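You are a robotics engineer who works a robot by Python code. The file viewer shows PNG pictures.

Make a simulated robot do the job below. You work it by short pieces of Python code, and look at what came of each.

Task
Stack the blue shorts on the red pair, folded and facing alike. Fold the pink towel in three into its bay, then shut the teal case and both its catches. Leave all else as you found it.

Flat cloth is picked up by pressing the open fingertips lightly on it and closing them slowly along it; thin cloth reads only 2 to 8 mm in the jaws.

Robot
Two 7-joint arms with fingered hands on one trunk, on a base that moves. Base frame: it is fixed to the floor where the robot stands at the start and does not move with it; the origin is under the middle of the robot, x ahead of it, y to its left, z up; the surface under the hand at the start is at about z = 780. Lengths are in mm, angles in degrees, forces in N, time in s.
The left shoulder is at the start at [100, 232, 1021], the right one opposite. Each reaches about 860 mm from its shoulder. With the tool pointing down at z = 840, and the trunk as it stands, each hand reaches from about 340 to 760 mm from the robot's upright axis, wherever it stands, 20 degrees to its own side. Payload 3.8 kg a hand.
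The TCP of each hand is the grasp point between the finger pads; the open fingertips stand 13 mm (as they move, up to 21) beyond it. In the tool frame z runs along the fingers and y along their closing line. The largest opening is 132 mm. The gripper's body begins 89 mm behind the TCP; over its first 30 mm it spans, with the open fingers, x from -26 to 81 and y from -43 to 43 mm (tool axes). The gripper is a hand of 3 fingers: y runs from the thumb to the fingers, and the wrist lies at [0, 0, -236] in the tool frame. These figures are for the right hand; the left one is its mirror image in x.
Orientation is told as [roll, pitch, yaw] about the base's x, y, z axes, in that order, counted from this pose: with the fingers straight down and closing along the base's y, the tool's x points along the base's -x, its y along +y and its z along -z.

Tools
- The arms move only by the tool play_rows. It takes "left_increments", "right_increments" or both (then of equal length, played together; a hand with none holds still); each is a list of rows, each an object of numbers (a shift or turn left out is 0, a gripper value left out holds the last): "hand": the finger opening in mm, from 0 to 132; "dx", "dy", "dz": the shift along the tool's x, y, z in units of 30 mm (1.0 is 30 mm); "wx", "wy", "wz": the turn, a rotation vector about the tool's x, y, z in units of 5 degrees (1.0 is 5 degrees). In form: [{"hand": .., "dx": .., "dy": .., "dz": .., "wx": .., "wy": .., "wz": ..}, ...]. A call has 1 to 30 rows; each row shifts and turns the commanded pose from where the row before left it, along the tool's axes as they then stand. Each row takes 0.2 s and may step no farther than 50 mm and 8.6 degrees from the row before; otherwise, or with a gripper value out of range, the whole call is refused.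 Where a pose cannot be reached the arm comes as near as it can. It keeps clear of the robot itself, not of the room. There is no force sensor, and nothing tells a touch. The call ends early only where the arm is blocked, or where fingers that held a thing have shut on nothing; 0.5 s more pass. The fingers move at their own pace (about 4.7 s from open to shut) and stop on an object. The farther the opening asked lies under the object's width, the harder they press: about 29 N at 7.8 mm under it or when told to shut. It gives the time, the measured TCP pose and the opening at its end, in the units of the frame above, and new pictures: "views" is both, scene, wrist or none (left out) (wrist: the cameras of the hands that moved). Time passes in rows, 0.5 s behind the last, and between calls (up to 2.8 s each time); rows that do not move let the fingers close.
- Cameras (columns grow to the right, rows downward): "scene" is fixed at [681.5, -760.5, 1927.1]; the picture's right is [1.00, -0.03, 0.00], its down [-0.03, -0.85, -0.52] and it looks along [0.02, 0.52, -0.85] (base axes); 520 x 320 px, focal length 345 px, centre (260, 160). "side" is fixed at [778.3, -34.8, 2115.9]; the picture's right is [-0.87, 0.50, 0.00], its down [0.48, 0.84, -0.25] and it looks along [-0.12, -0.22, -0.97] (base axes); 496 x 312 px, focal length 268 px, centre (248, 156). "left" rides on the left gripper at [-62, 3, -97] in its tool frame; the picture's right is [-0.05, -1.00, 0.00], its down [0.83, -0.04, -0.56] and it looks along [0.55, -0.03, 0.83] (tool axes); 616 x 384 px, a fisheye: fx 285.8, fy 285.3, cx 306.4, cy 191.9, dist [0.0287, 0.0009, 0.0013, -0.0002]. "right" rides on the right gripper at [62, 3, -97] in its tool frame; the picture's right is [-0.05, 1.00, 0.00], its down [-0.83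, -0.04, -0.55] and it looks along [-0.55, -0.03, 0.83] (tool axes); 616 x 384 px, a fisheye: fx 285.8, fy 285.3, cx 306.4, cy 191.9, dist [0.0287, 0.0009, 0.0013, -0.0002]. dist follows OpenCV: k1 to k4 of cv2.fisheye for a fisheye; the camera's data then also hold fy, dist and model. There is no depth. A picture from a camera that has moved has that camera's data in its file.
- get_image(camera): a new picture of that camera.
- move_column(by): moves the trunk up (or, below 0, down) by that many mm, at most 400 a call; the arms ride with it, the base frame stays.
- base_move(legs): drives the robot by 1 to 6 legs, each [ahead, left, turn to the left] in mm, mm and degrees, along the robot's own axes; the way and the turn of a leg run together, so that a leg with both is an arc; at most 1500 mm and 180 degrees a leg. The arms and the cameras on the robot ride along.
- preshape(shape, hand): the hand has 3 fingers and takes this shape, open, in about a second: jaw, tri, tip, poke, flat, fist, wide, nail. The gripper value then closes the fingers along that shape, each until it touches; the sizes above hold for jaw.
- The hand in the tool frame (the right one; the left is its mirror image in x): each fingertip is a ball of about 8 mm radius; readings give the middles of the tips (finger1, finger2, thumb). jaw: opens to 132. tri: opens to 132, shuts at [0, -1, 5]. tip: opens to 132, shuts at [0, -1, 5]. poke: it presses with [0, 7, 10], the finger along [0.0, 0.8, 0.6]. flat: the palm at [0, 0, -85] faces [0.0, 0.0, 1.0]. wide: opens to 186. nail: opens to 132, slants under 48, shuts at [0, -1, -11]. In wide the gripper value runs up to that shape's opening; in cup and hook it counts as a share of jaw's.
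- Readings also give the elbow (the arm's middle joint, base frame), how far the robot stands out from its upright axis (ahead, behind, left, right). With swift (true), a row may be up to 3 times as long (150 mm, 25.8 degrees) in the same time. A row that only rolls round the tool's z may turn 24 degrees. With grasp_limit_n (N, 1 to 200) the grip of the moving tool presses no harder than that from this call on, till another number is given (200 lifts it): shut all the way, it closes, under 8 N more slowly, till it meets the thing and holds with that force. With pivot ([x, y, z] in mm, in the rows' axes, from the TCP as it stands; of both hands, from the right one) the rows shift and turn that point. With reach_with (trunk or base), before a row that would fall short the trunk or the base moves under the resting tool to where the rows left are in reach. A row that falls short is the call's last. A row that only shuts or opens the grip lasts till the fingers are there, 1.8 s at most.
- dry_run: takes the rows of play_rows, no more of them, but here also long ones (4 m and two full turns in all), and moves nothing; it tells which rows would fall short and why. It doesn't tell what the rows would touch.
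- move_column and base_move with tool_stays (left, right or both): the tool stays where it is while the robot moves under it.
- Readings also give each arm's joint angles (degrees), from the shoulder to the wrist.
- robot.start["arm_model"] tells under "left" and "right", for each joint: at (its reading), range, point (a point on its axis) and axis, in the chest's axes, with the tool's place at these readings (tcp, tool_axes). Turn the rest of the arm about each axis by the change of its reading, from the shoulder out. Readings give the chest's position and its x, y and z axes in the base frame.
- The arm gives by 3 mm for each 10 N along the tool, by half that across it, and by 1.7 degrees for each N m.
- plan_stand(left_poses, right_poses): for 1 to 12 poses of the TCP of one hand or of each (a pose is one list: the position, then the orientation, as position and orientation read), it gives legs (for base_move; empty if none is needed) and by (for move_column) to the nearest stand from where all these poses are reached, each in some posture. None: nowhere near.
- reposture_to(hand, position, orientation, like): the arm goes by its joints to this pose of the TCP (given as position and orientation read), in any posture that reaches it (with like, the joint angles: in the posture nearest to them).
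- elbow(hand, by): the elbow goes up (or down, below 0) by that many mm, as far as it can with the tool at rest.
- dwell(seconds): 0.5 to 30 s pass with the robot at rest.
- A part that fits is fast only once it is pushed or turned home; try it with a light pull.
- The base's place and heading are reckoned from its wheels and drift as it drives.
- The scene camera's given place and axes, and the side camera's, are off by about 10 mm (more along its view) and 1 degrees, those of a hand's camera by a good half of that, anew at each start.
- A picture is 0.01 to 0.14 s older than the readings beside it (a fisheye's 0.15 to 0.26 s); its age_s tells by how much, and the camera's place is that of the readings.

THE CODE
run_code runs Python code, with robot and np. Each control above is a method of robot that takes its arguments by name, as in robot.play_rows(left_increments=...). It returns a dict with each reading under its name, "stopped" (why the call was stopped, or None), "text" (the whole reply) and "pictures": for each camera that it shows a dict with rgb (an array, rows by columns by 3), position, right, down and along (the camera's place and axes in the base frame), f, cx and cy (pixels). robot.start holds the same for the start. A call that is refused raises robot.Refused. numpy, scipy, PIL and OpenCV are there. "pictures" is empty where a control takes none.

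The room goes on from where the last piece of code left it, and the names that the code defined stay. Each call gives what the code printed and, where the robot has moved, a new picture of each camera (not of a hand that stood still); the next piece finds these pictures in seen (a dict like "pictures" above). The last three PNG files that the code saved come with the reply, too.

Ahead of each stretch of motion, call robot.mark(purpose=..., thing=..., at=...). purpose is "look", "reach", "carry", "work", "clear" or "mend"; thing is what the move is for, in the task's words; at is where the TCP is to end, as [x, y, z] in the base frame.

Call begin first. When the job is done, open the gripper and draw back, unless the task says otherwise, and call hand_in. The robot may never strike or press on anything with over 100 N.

Request:
begin()

```text
The code runs in /workdir/runs/start0.
time_s: 0.0
left_position: [403.9, 173.5, 964.2]
left_orientation: [0.0, -0.3, -0.1]
left_finger_gap: 131.9
left_shape: jaw
left_fingertips: [[-12.1, 74.2, 5.8], [11.6, 73.9, 5.5], [0.0, -74.8, 4.2]]
left_joint angles: [141.6, 79.5, -76.5, 121.1, -60.0, 97.0, -15.2]
left_elbow: [302.0, 450.1, 1148.8]
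right_position: [400.9, -177.0, 988.2]
right_orientation: [-0.2, 0.4, 0.1]
right_finger_gap: 131.9
right_shape: jaw
right_fingertips: [[12.2, 74.0, 5.1], [-11.6, 74.3, 4.4], [0.1, -75.1, 4.7]]
right_joint angles: [148.4, 79.9, -81.3, 118.5, 123.7, -98.3, -17.3]
right_elbow: [292.0, -448.0, 1166.9]
trunk travel left (down, up): [-308.0, 174.0]
robot x, y, heading: [2.7, 1.8, -0.1]
stands out: [490.0, 290.0, 520.0, 510.0]
chest position: [53.8, 0.0, 1008.9]
chest axes: [[0.8476, 0.0, -0.5306], [0.0, 1.0, 0.0], [0.5306, 0.0, 0.8476]]
at 0 s; pictures: scene, right, left, side
```

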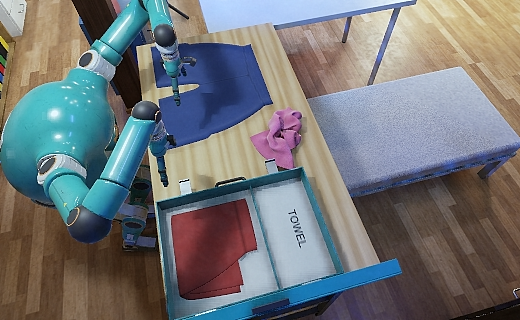

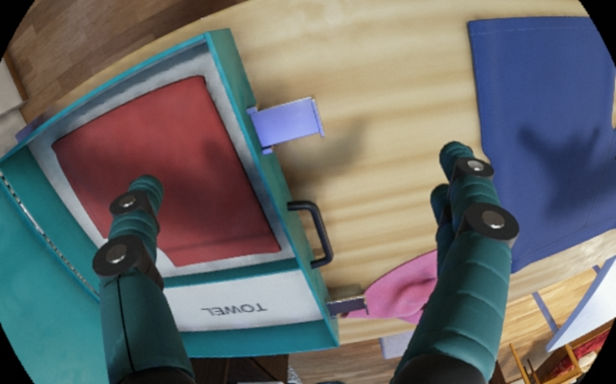

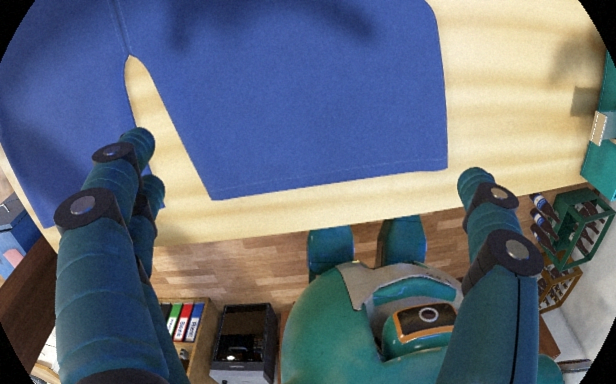

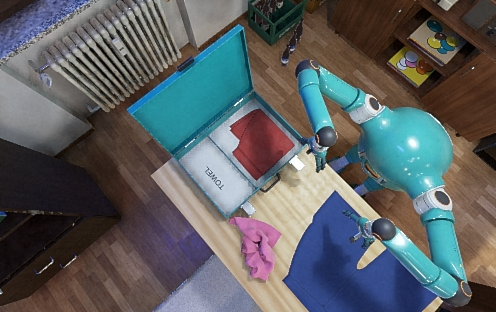

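```python
import numpy as np, cv2, json
from PIL import Image
print(robot.start.keys())
for k,v in robot.start.items():
    if k not in('pictures','text'): print(k, v)
P=robot.start['pictures']
for k,v in P.items():
    print(k,{a:(b if a!='rgb' else b.shape) for a,b in v.items()})
def save(img,name,scale=1,crop=None):
    a=img
    if crop: a=a[crop[1]:crop[3],crop[0]:crop[2]]
    a=cv2.resize(a,None,fx=scale,fy=scale,interpolation=cv2.INTER_CUBIC)
    Image.fromarray(a).save(name)
save(P['scene']['rgb'],'scene.png',4,(120,10,420,320))
save(P['side']['rgb'],'side.png',4,(110,10,470,312))
save(P['right']['rgb'],'right.png',2.5)
```

```text
dict_keys(['stopped', 'text', 'time_s', 'left_position', 'left_orientation', 'left_finger_gap', 'left_shape', 'left_fingertips', 'left_joint angles', 'left_elbow', 'right_position', 'right_orientation', 'right_finger_gap', 'right_shape', 'right_fingertips', 'right_joint angles', 'right_elbow', 'trunk travel left (down, up)', 'robot x, y, heading', 'stands out', 'chest position', 'chest axes', 'pictures', 'arm_model'])
stopped None
time_s 0.0
left_position [403.9, 173.5, 964.2]
left_orientation [0.0, -0.3, -0.1]
left_finger_gap 131.9
left_shape jaw
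left_fingertips [[-12.1, 74.2, 5.8], [11.6, 73.9, 5.5], [0.0, -74.8, 4.2]]
left_joint angles [141.6, 79.5, -76.5, 121.1, -60.0, 97.0, -15.2]
left_elbow [302.0, 450.1, 1148.8]
right_position [400.9, -177.0, 988.2]
right_orientation [-0.2, 0.4, 0.1]
right_finger_gap 131.9
right_shape jaw
right_fingertips [[12.2, 74.0, 5.1], [-11.6, 74.3, 4.4], [0.1, -75.1, 4.7]]
right_joint angles [148.4, 79.9, -81.3, 118.5, 123.7, -98.3, -17.3]
right_elbow [292.0, -448.0, 1166.9]
trunk travel left (down, up) [-308.0, 174.0]
robot x, y, heading [2.7, 1.8, -0.1]
stands out [490.0, 290.0, 520.0, 510.0]
chest position [53.8, 0.0, 1008.9]
chest axes [[0.8476, 0.0, -0.5306], [0.0, 1.0, 0.0], [0.5306, 0.0, 0.8476]]
arm_model {'left': {'at': [141.63, 79.53, -76.52, 121.15, -60.03, 97.01, -15.16], 'range': [[-66.0, 170.0], [-23.0, 147.0], [-147.0, 147.0], [2.0, 144.0], [-164.0, 164.0], [-115.0, 115.0], [-172.0, 172.0]], 'point': [[20.0, 173.9, 0.0], [32.7, 232.2, 34.8], [60.5, 303.6, 93.7], [136.0, 450.4, 250.5], [163.1, 367.5, 298.8], [193.9, 173.5, 347.6], [223.3, 173.5, 301.1]], 'axis': [[0.0, -0.9553, -0.2955], [-0.784, -0.1834, 0.593], [-0.2881, -0.7387, -0.6094], [0.8906, 0.0272, -0.454], [-0.1522, 0.9585, -0.2411], [0.8162, 0.2595, 0.5163], [-0.5347, 0.0003, 0.8451]], 'slides': [False, False, False, False, False, False, False], 'tcp': [320.3, 173.5, 147.9], 'tool_axes': [[-0.8451, 0.0021, -0.5347], [0.0019, 1.0, 0.0009], [0.5347, -0.0003, -0.8451]]}, 'right': {'at': [148.42, 79.87, -81.25, 118.48, 123.67, -98.31, -17.32], 'range': [[-66.0, 170.0], [-23.0, 147.0], [-147.0, 147.0], [2.0, 144.0], [-164.0, 164.0], [-115.0, 115.0], [-172.0, 172.0]], 'point': [[20.0, -173.9, 0.0], [30.7, -231.8, 36.1], [53.9, -302.7, 97.6], [117.9, -448.1, 260.6], [145.6, -367.6, 312.5], [181.1, -176.2, 367.9], [210.0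, -176.4, 321.1]], 'axis': [[0.0, -0.9553, 0.2955], [0.8519, -0.1547, -0.5003], [0.2403, -0.7333, 0.6361], [-0.9128, 0.0523, 0.4051], [0.1757, 0.9455, 0.274], [0.8129, -0.2964, 0.5013], [0.524, -0.0034, -0.8517]], 'slides': [False, False, False, False, False, False, False], 'tcp': [305.0, -177.0, 166.6], 'tool_axes': [[-0.8517, -0.0014, -0.524], [0.0006, 1.0, -0.0036], [0.524, -0.0034, -0.8517]]}}
scene {'position': array([ 681.5, -760.5, 1927.1]), 'right': array([ 0.9995, -0.0303,  0.    ]), 'down': array([-0.0259, -0.8544, -0.519 ]), 'along': array([ 0.0157,  0.5188, -0.8548]), 'f': 344.8, 'cx': 260.0, 'cy': 160.0, 'age_s': 0.045, 'rgb': (320, 520, 3)}
right {'position': array([ 340.2, -174.4, 1085.9]), 'right': array([ 0.0525,  0.9986, -0.0042]), 'down': array([ 0.8349, -0.0415,  0.5489]), 'along': array([ 0.548 , -0.0323, -0.8359]), 'f': 285.8, 'cx': 306.4, 'cy': 191.9, 'fy': 285.3, 'dist': array([ 0.0287,  0.0009,  0.0013, -0.0002]), 'model': 'fisheye', 'age_s': 0.241, 'rgb': (384, 616, 3)}
left {'position': array([ 466.7,  177.4, 1061.6]), 'right': array([ 4.790e-02, -9.989e-01,  9.000e-04]), 'down': array([-0.8334, -0.0394,  0.5513]), 'along': array([-0.5506, -0.0272, -0.8343]), 'f': 285.8, 'cx': 306.4, 'cy': 191.9, 'fy': 285.3, 'dist': array([ 0.0287,  0.0009,  0.0013, -0.0002]), 'model': 'fisheye', 'age_s': 0.224, 'rgb': (384, 616, 3)}
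side {'position': array([ 778.3,  -34.8, 2115.9]), 'right': array([-0.8682,  0.4961,  0.    ]), 'down': array([ 0.4804,  0.8407, -0.2497]), 'along': array([-0.1239, -0.2168, -0.9683]), 'f': 268.1, 'cx': 248.0, 'cy': 156.0, 'age_s': 0.03, 'rgb': (312, 496, 3)}
at 0 s; pictures: scene.png, side.png, right.png
```

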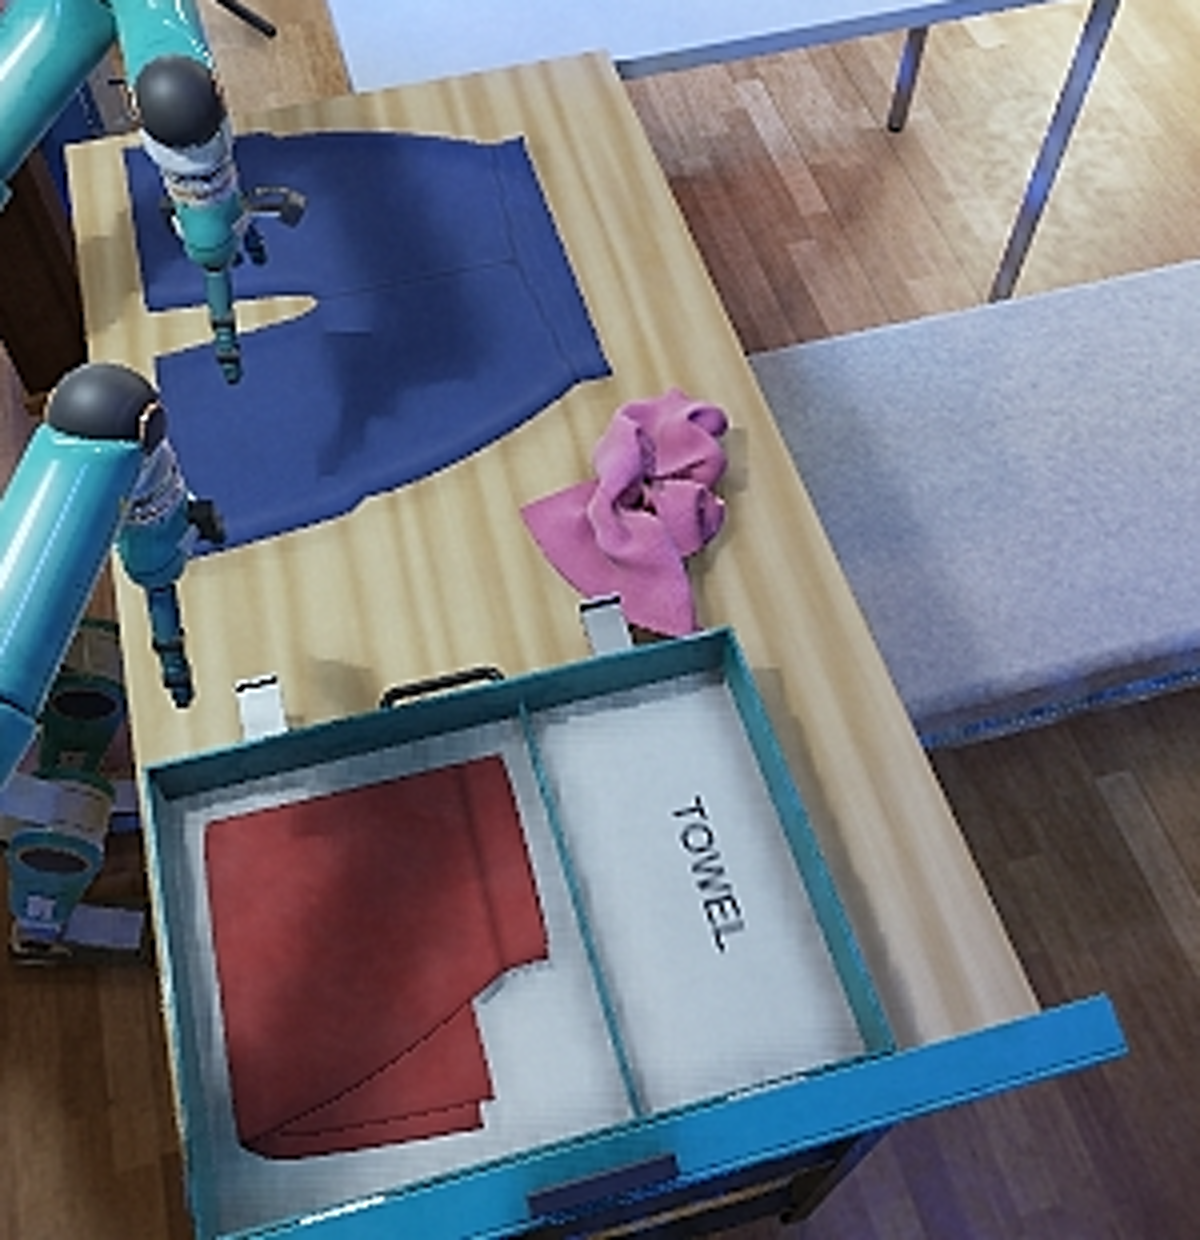

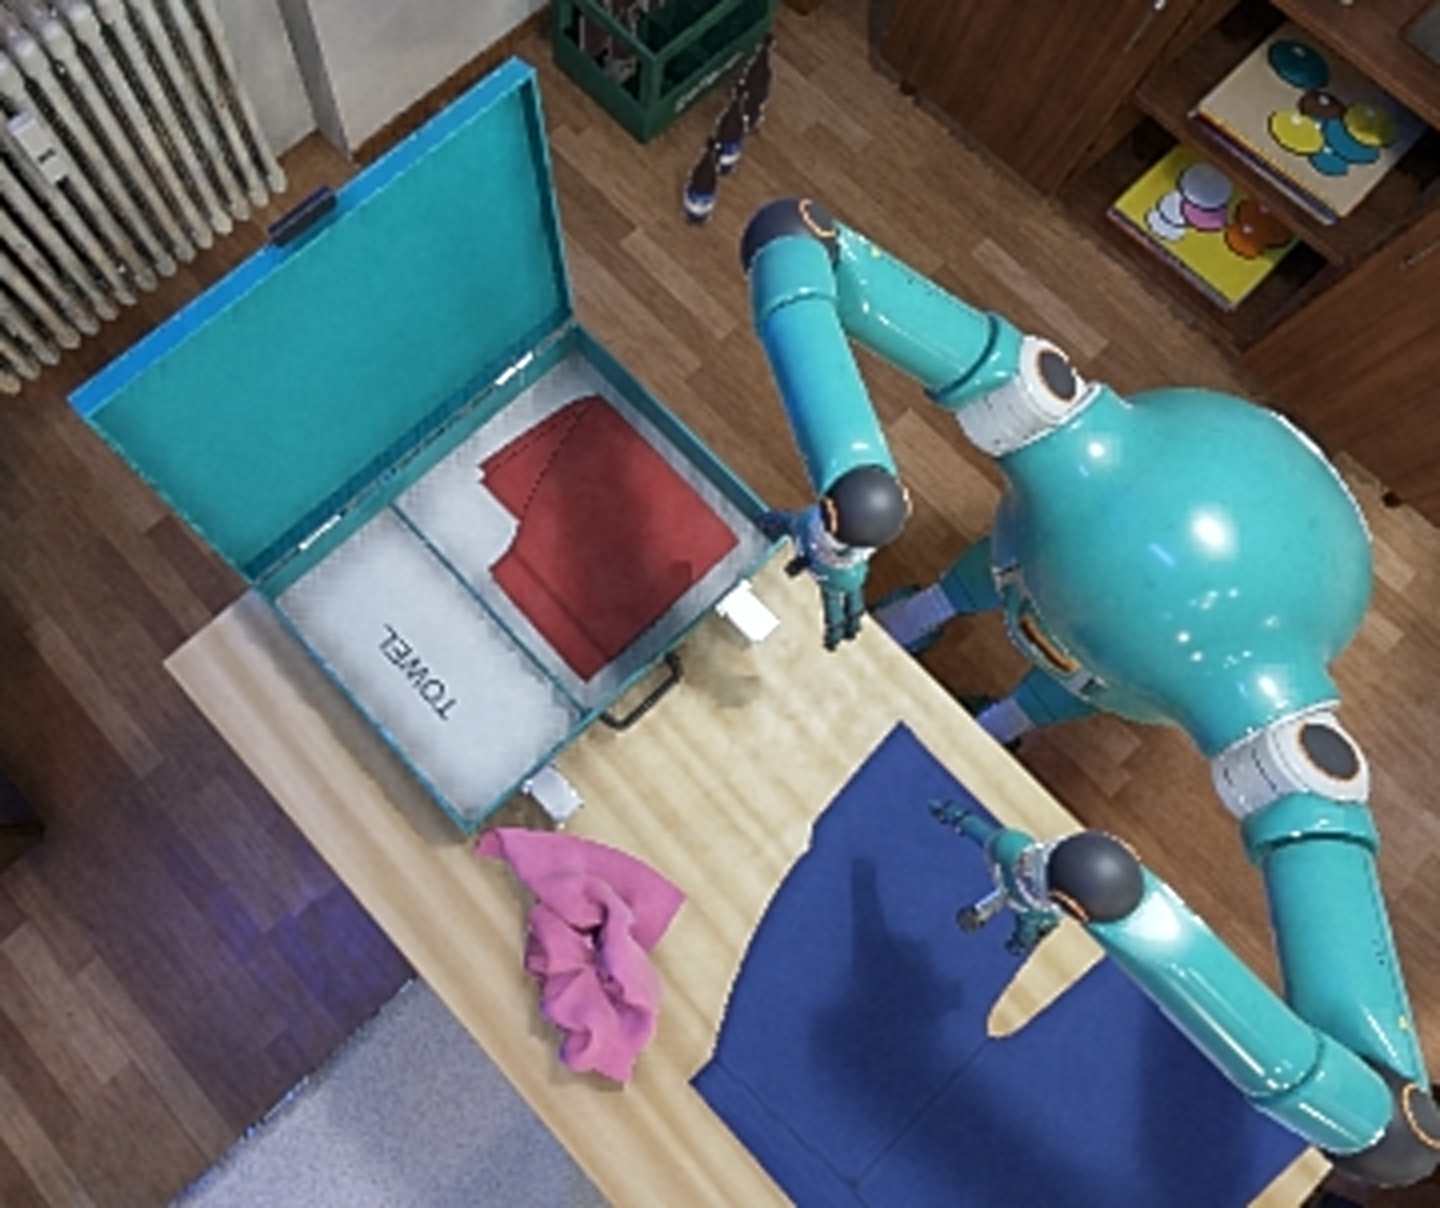

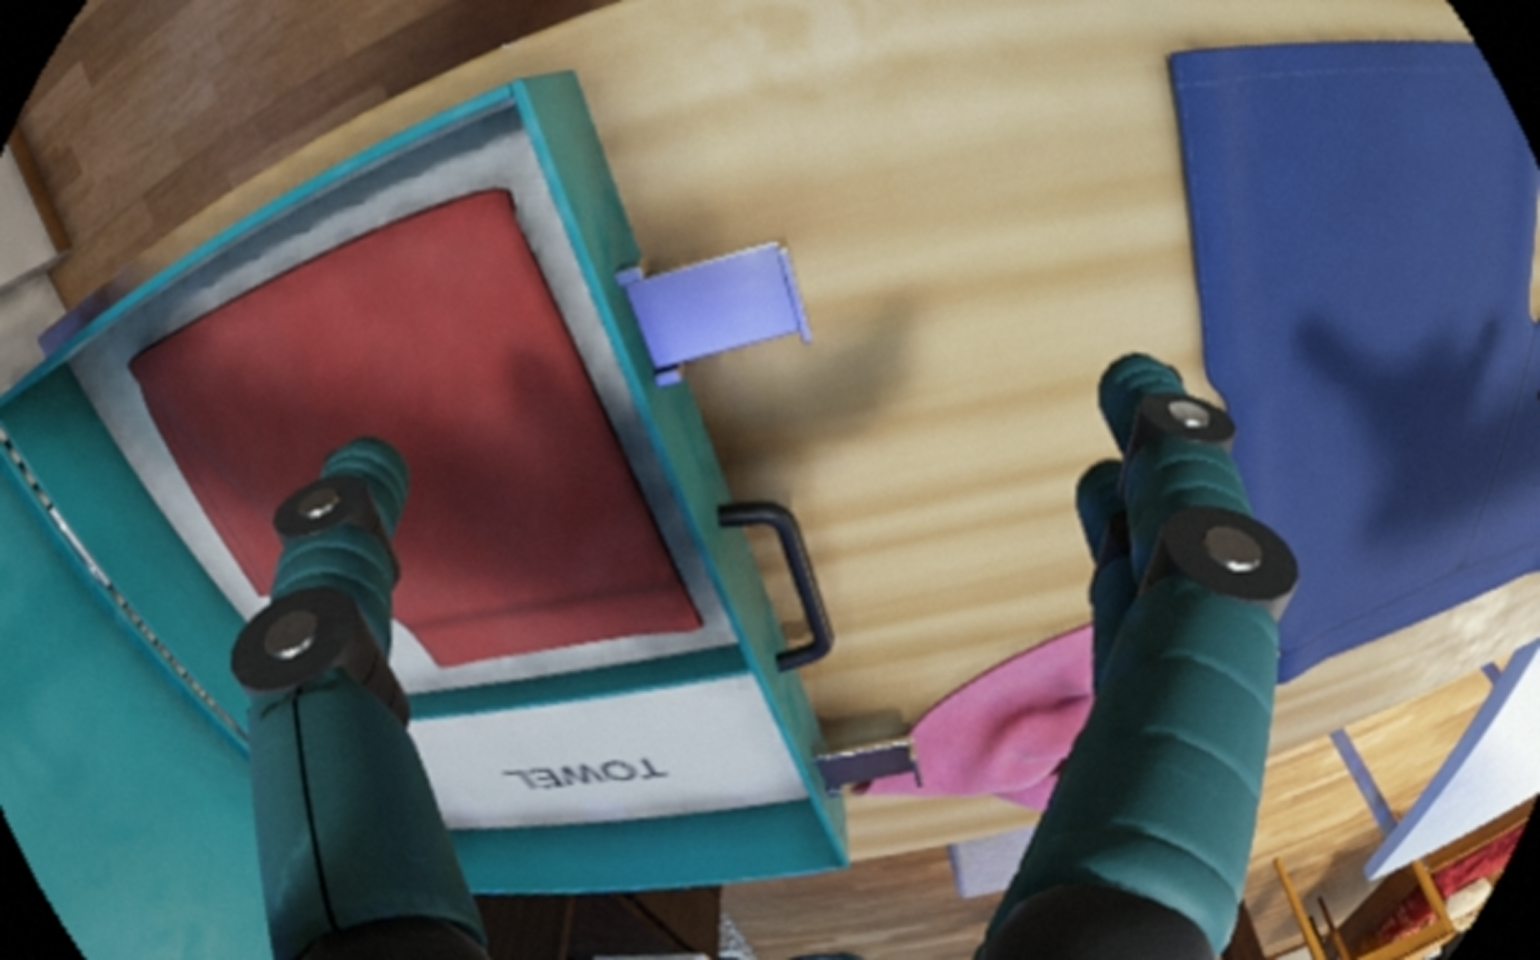

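```python
def proj(c,Pw):
    Pw=np.asarray(Pw,float); d=Pw-np.asarray(c['position'])
    x=d@np.asarray(c['right']); y=d@np.asarray(c['down']); z=d@np.asarray(c['along'])
    if c.get('model')=='fisheye':
        r=np.sqrt(x*x+y*y)+1e-9; th=np.arctan2(r,z); k=c['dist']
        td=th*(1+k[0]*th**2+k[1]*th**4+k[2]*th**6+k[3]*th**8)
        return np.stack([c['cx']+c['f']*td*x/r, c['cy']+c['fy']*td*y/r],-1)
    return np.stack([c['cx']+c['f']*x/z, c['cy']+c['f']*y/z],-1)
def ray(c,u,v):
    if c.get('model')=='fisheye':
        a=(u-c['cx'])/c['f']; b=(v-c['cy'])/c['fy']; td=np.hypot(a,b)+1e-12; th=td; k=c['dist']
        for i in range(20): th=td/(1+k[0]*th**2+k[1]*th**4+k[2]*th**6+k[3]*th**8)
        d=np.sin(th)*(a/td*np.asarray(c['right'])+b/td*np.asarray(c['down']))+np.cos(th)*np.asarray(c['along'])
    else:
        d=(u-c['cx'])/c['f']*np.asarray(c['right'])+(v-c['cy'])/c['f']*np.asarray(c['down'])+np.asarray(c['along'])
    return d/np.linalg.norm(d)
def onz(c,u,v,z=780):
    d=ray(c,u,v); p=np.asarray(c['position']); return p+d*(z-p[2])/d[2]
def tri(obs):
    A=np.zeros((3,3)); b=np.zeros(3)
    for c,u,v in obs:
        d=ray(c,u,v); M=np.eye(3)-np.outer(d,d); A+=M; b+=M@np.asarray(c['position'])
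    p=np.linalg.solve(A,b)
    return p,[np.round(proj(c,p)-[u,v],1) for c,u,v in obs]
def grab(cam,n=6):
    ims=[]
    for i in range(n):
        r=robot.get_image(camera=cam); c=r['pictures'][cam]; ims.append(c['rgb'].astype(np.float32))
    c=dict(c); c['rgb']=np.clip(np.mean(ims,0),0,255).astype(np.uint8); return c
def top(c,z=780,xr=(150,1150),yr=(-750,800),s=1.0,name=None,grid=100,pts=None,gain=1.0):
    # image: right = +x, up = +y
    xs=np.arange(xr[0],xr[1],1/s); ys=np.arange(yr[1],yr[0],-1/s)
    X,Y=np.meshgrid(xs,ys); W=np.stack([X,Y,np.full_like(X,z)],-1)
    uv=proj(c,W).astype(np.float32)
    im=cv2.remap(c['rgb'],uv[...,0],uv[...,1],cv2.INTER_CUBIC)
    im=np.clip(im.astype(np.float32)*gain,0,255).astype(np.uint8)
    if grid:
        ov=im.copy()
        for x in np.arange(np.ceil(xr[0]/grid)*grid,xr[1],grid):
            u=int(round((x-xr[0])*s)); cv2.line(ov,(u,0),(u,im.shape[0]),(255,255,255),1)
        for y in np.arange(np.ceil(yr[0]/grid)*grid,yr[1],grid):
            v=int(round((yr[1]-y)*s)); cv2.line(ov,(0,v),(im.shape[1],v),(255,255,255),1)
        im=cv2.addWeighted(ov,0.35,im,0.65,0)
        for x in np.arange(np.ceil(xr[0]/grid)*grid,xr[1],grid):
            u=int(round((x-xr[0])*s)); cv2.putText(im,str(int(x)),(u+2,12),0,0.45,(255,255,0),1)
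        for y in np.arange(np.ceil(yr[0]/grid)*grid,yr[1],grid):
            v=int(round((yr[1]-y)*s)); cv2.putText(im,str(int(y)),(2,v-2),0,0.45,(255,255,0),1)
    if pts is not None:
        for p in pts: cv2.circle(im,(int(round((p[0]-xr[0])*s)),int(round((yr[1]-p[1])*s))),3,(0,255,0),-1)
    if name: Image.fromarray(im).save(name)
    return im
C0={k:grab(k) for k in ['scene','side','left','right']}
print(robot.get_image(camera='scene')['text'])
top(C0['scene'],name='t_scene.png',s=0.9); top(C0['side'],name='t_side.png',s=0.9)
a=top(C0['left'],s=0.7); b=top(C0['right'],s=0.7); Image.fromarray(np.hstack([a,b])).save('t_hands.png')
```

```text
taken
at 0 s; pictures: t_scene.png, t_side.png, t_hands.png
```

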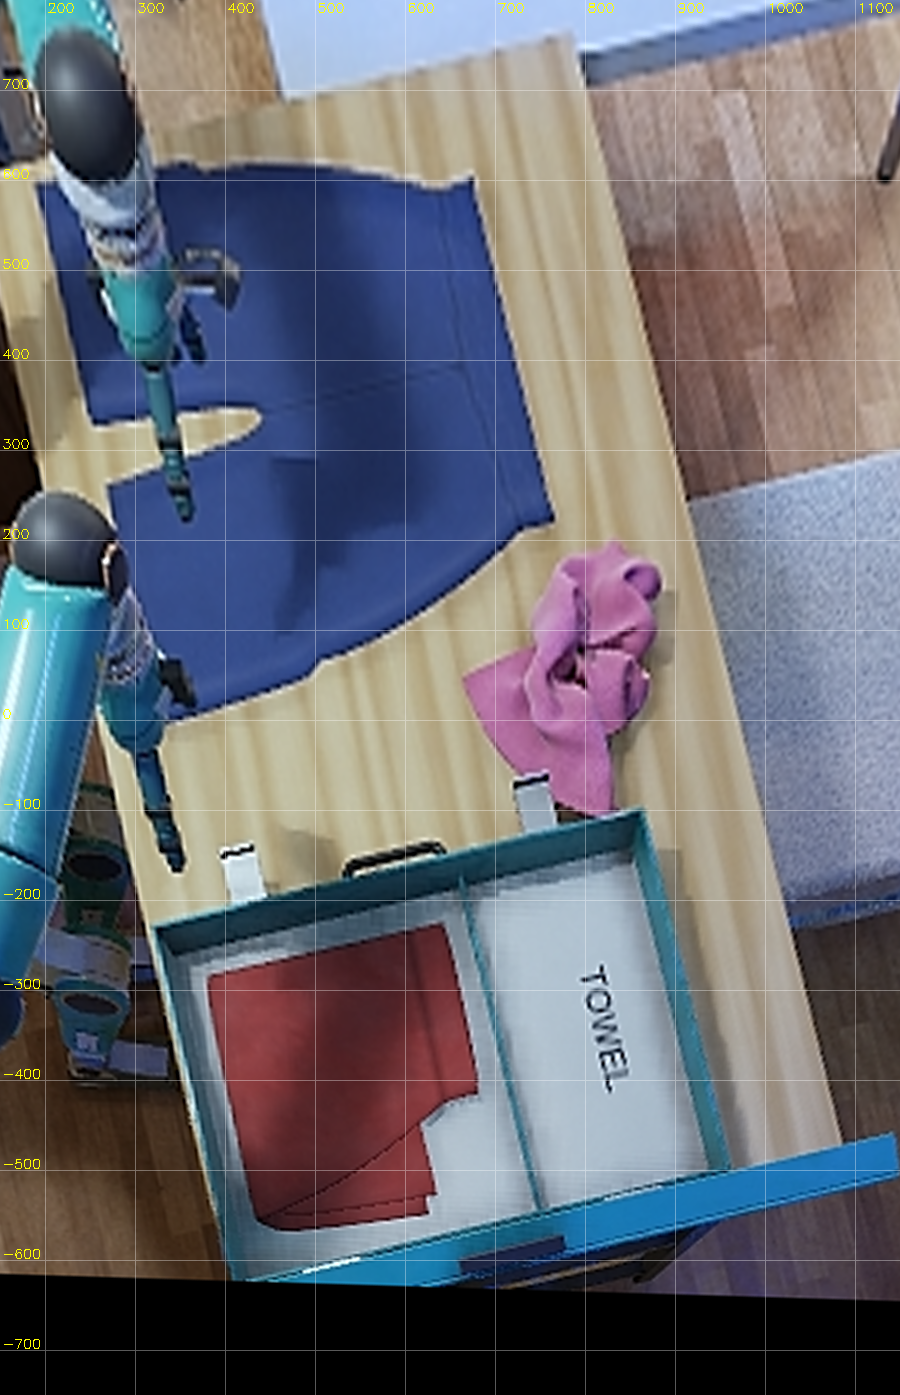

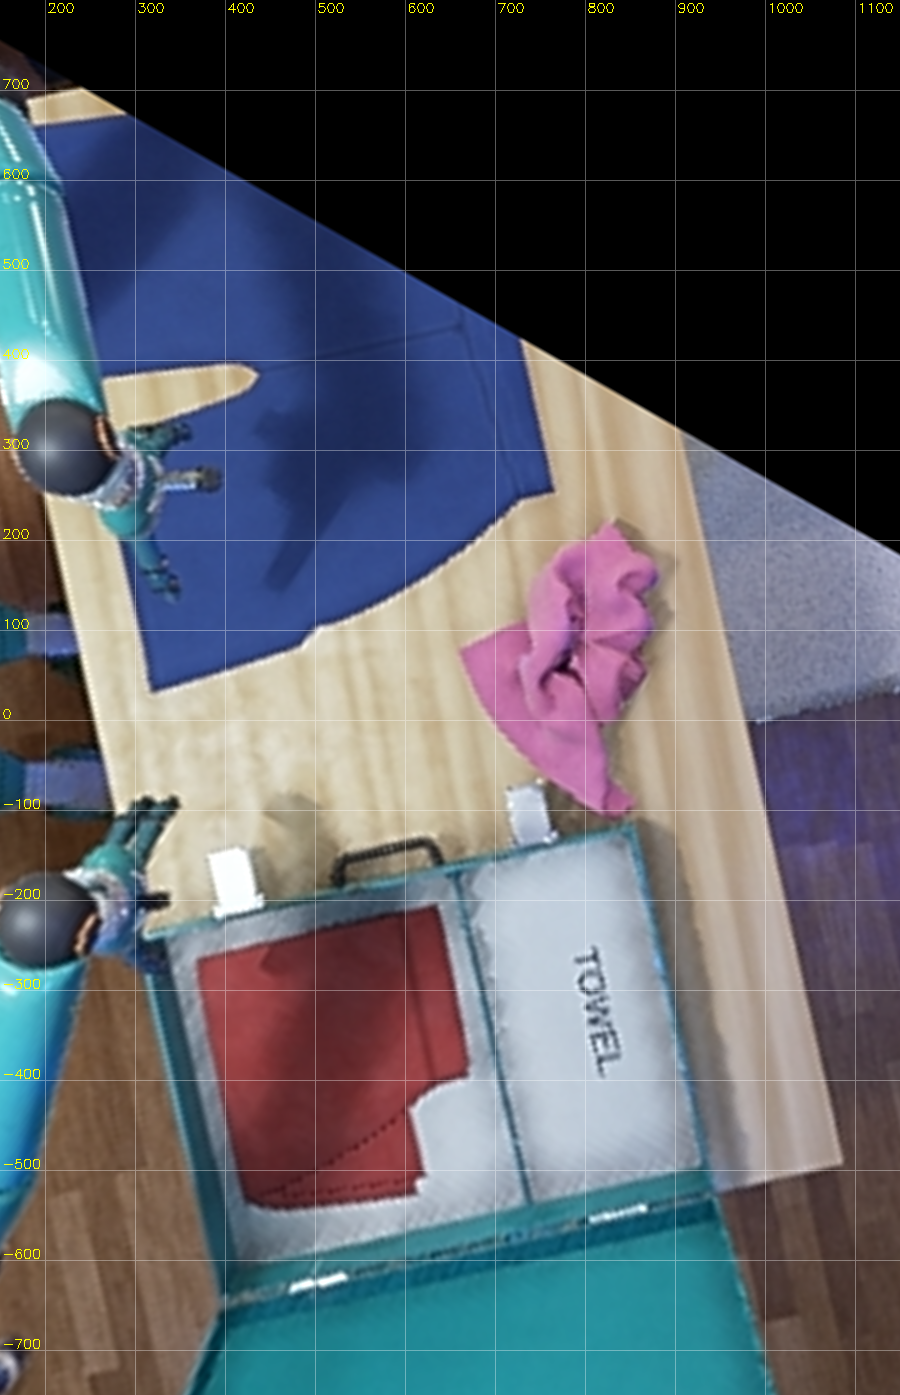

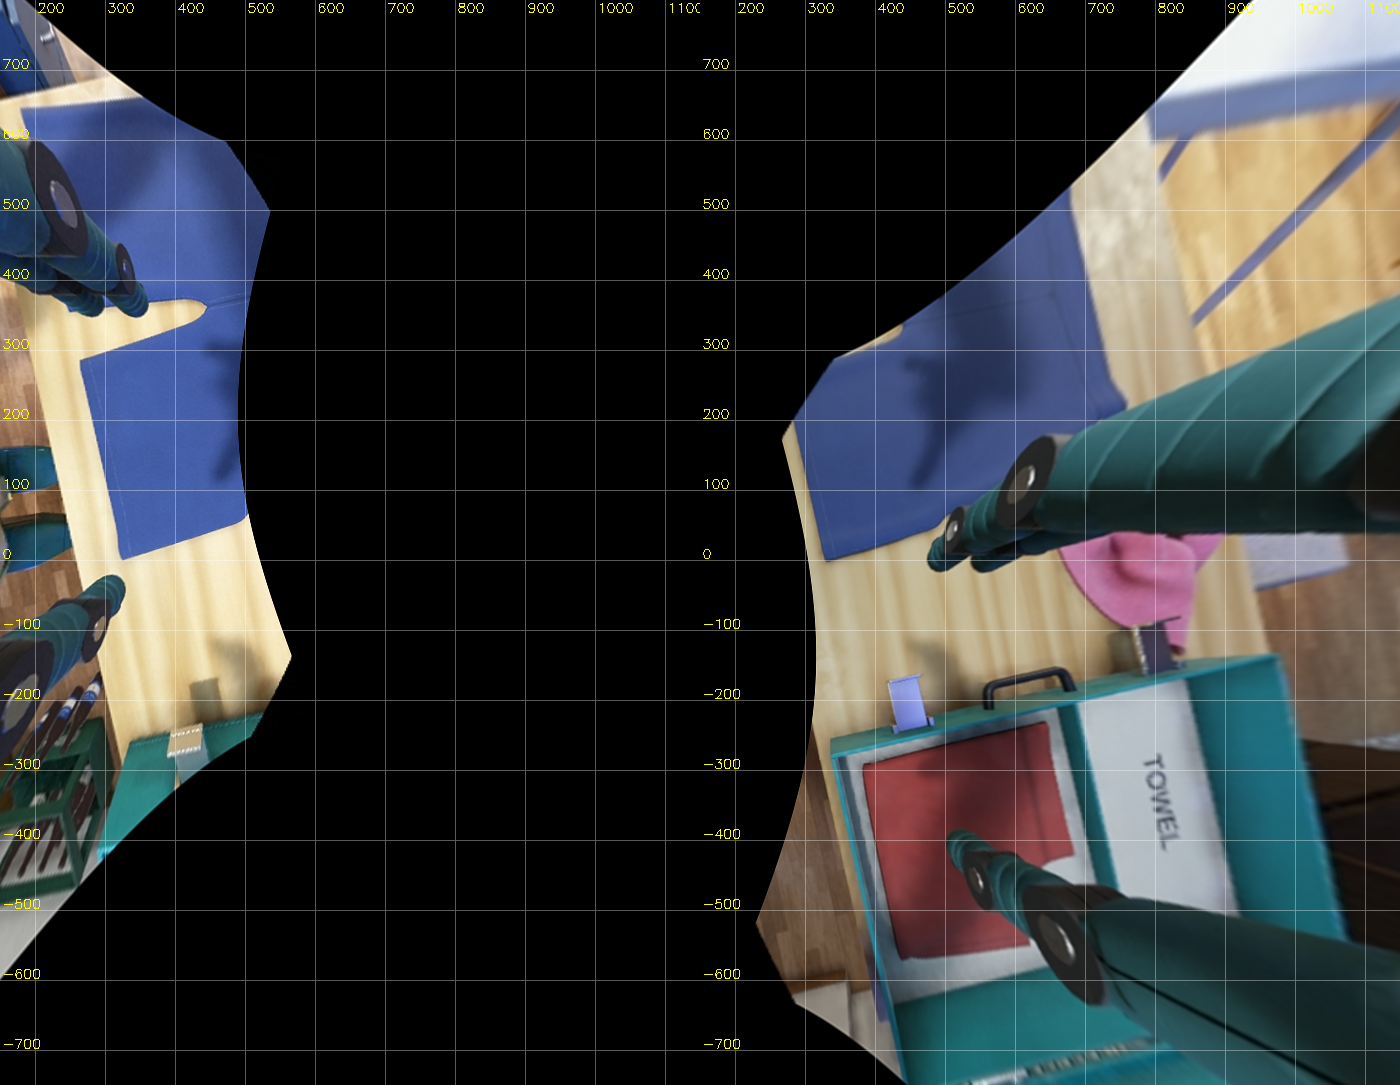

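```python
def zoom(c,box,s,name=None,step=10,gain=1.0,pts=None):
    im=c['rgb'] if isinstance(c,dict) else c
    x0,y0,x1,y1=box
    M=np.array([[s,0,-x0*s],[0,s,-y0*s]],np.float32)  # pixel centre (u,v) -> ((u-x0)*s,(v-y0)*s)
    a=cv2.warpAffine(im,M,(int((x1-x0)*s),int((y1-y0)*s)),flags=cv2.INTER_CUBIC)
    a=np.clip(a.astype(np.float32)*gain,0,255).astype(np.uint8)
    if step:
        ov=a.copy()
        for x in range(int(np.ceil(x0/step)*step),x1,step): cv2.line(ov,(int((x-x0)*s),0),(int((x-x0)*s),a.shape[0]),(255,255,255),1)
        for y in range(int(np.ceil(y0/step)*step),y1,step): cv2.line(ov,(0,int((y-y0)*s)),(a.shape[1],int((y-y0)*s)),(255,255,255),1)
        a=cv2.addWeighted(ov,0.2,a,0.8,0)
        for x in range(int(np.ceil(x0/step)*step),x1,step): cv2.putText(a,str(x),(int((x-x0)*s)+2,12),0,0.4,(255,255,0),1)
        for y in range(int(np.ceil(y0/step)*step),y1,step): cv2.putText(a,str(y),(2,int((y-y0)*s)-2),0,0.4,(255,255,0),1)
    if pts is not None:
        for p in pts: cv2.circle(a,(int(round((p[0]-x0)*s)),int(round((p[1]-y0)*s))),3,(0,255,0),-1)
    if name: Image.fromarray(a).save(name)
    return a
zoom(C0['scene'],(130,15,320,175),7,'z1.png')
zoom(C0['scene'],(145,150,410,320),5.5,'z2.png')
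zoom(C0['side'],(120,20,340,230),6,'z3.png')
```

```text
at 0 s; pictures: z1.png, z2.png, z3.png
```

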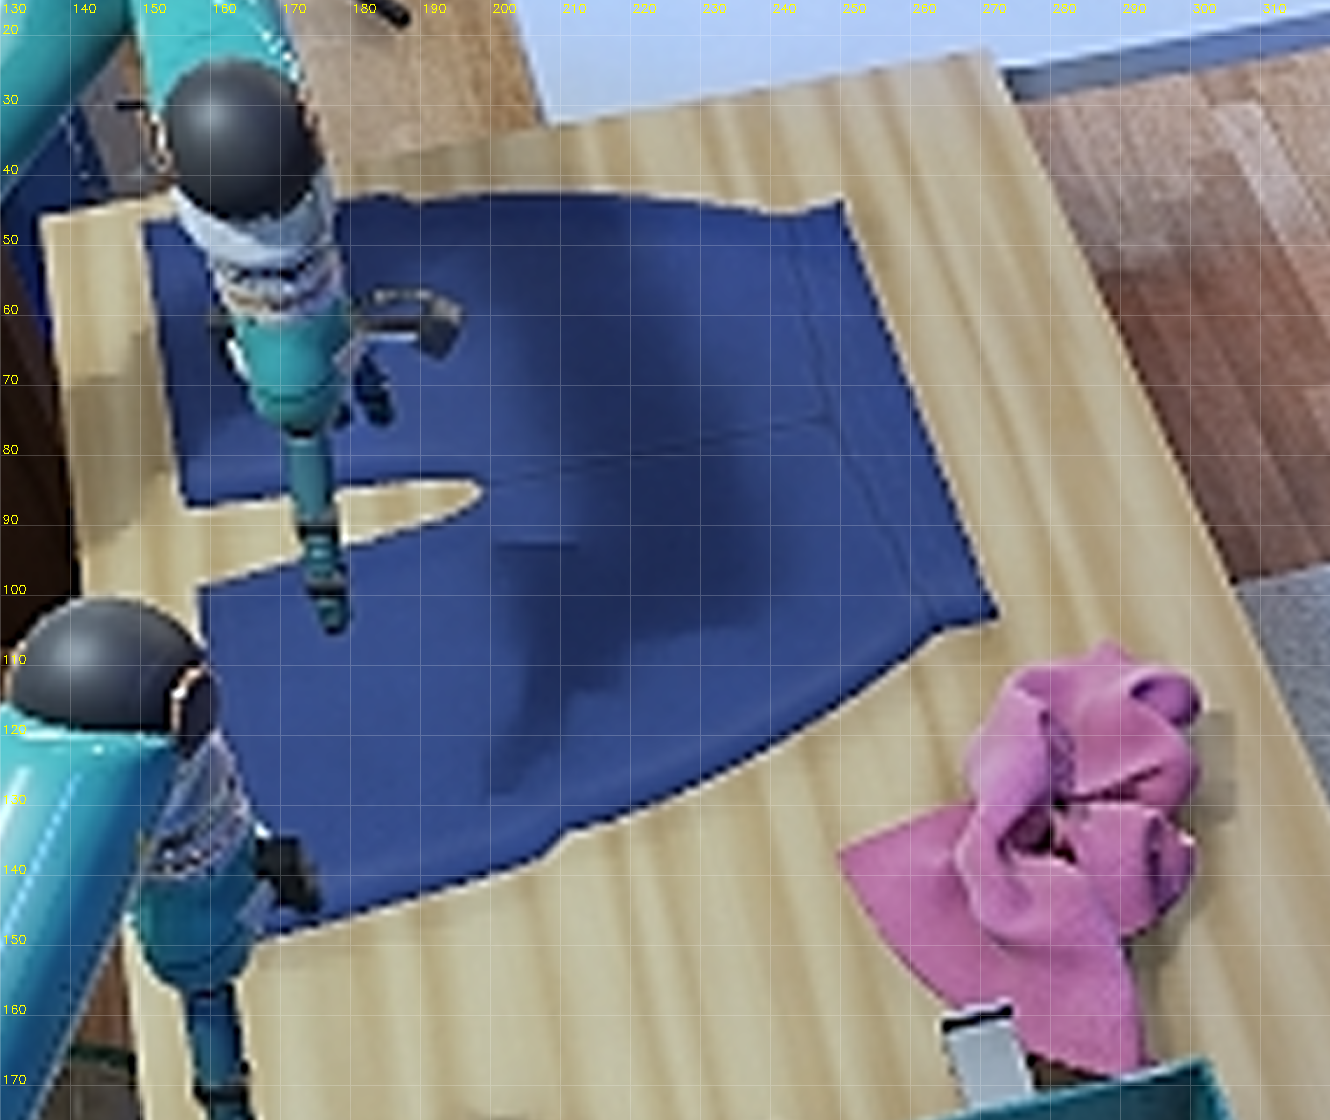

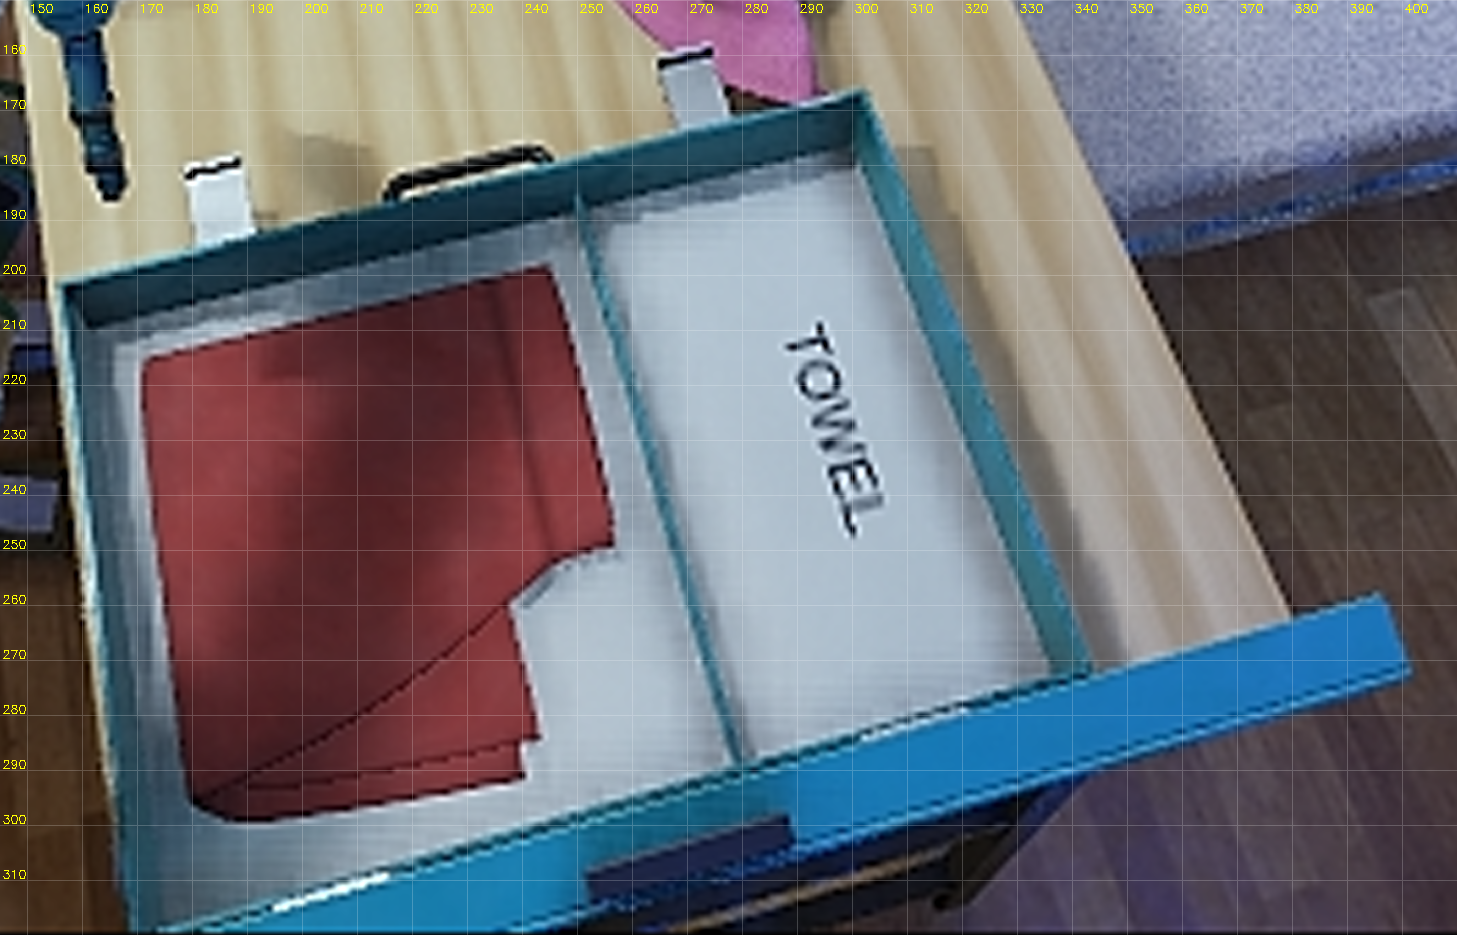

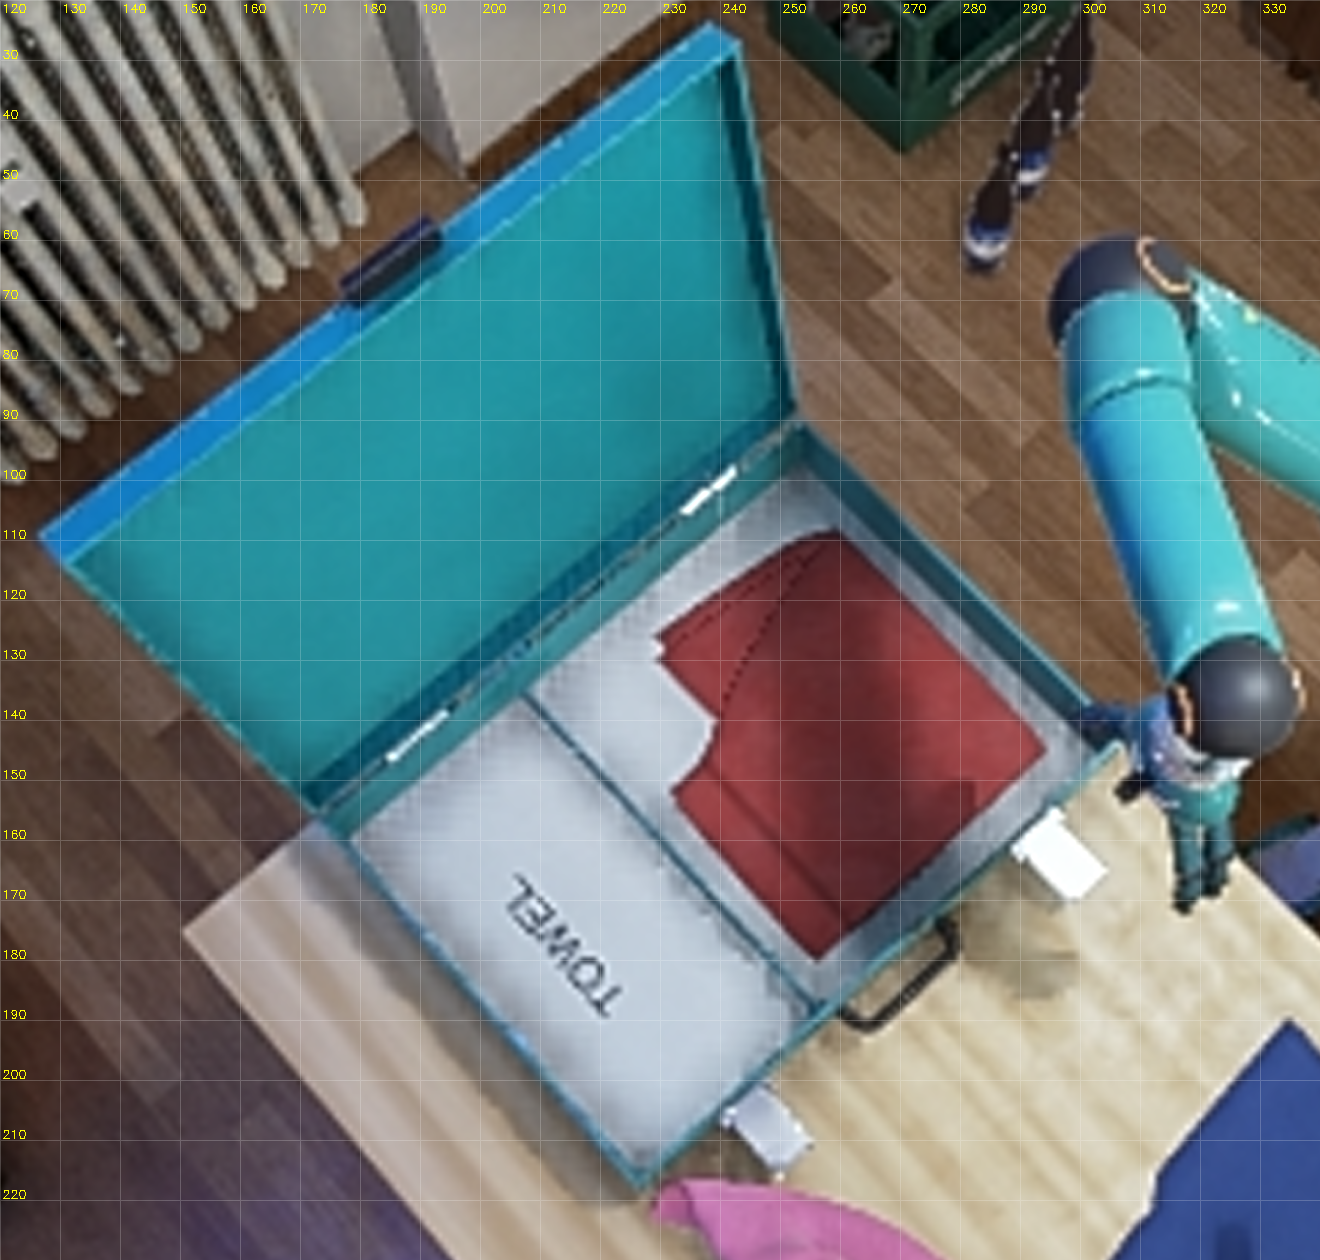

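```python
zoom(C0['side'],(215,160,460,312),6,'z1.png')
zoom(C0['left'],(0,0,616,384),2.5,'z2.png',step=20)
zoom(C0['right'],(0,0,616,384),2.5,'z3.png',step=20)
```

```text
at 0 s; pictures: z1.png, z2.png, z3.png
```

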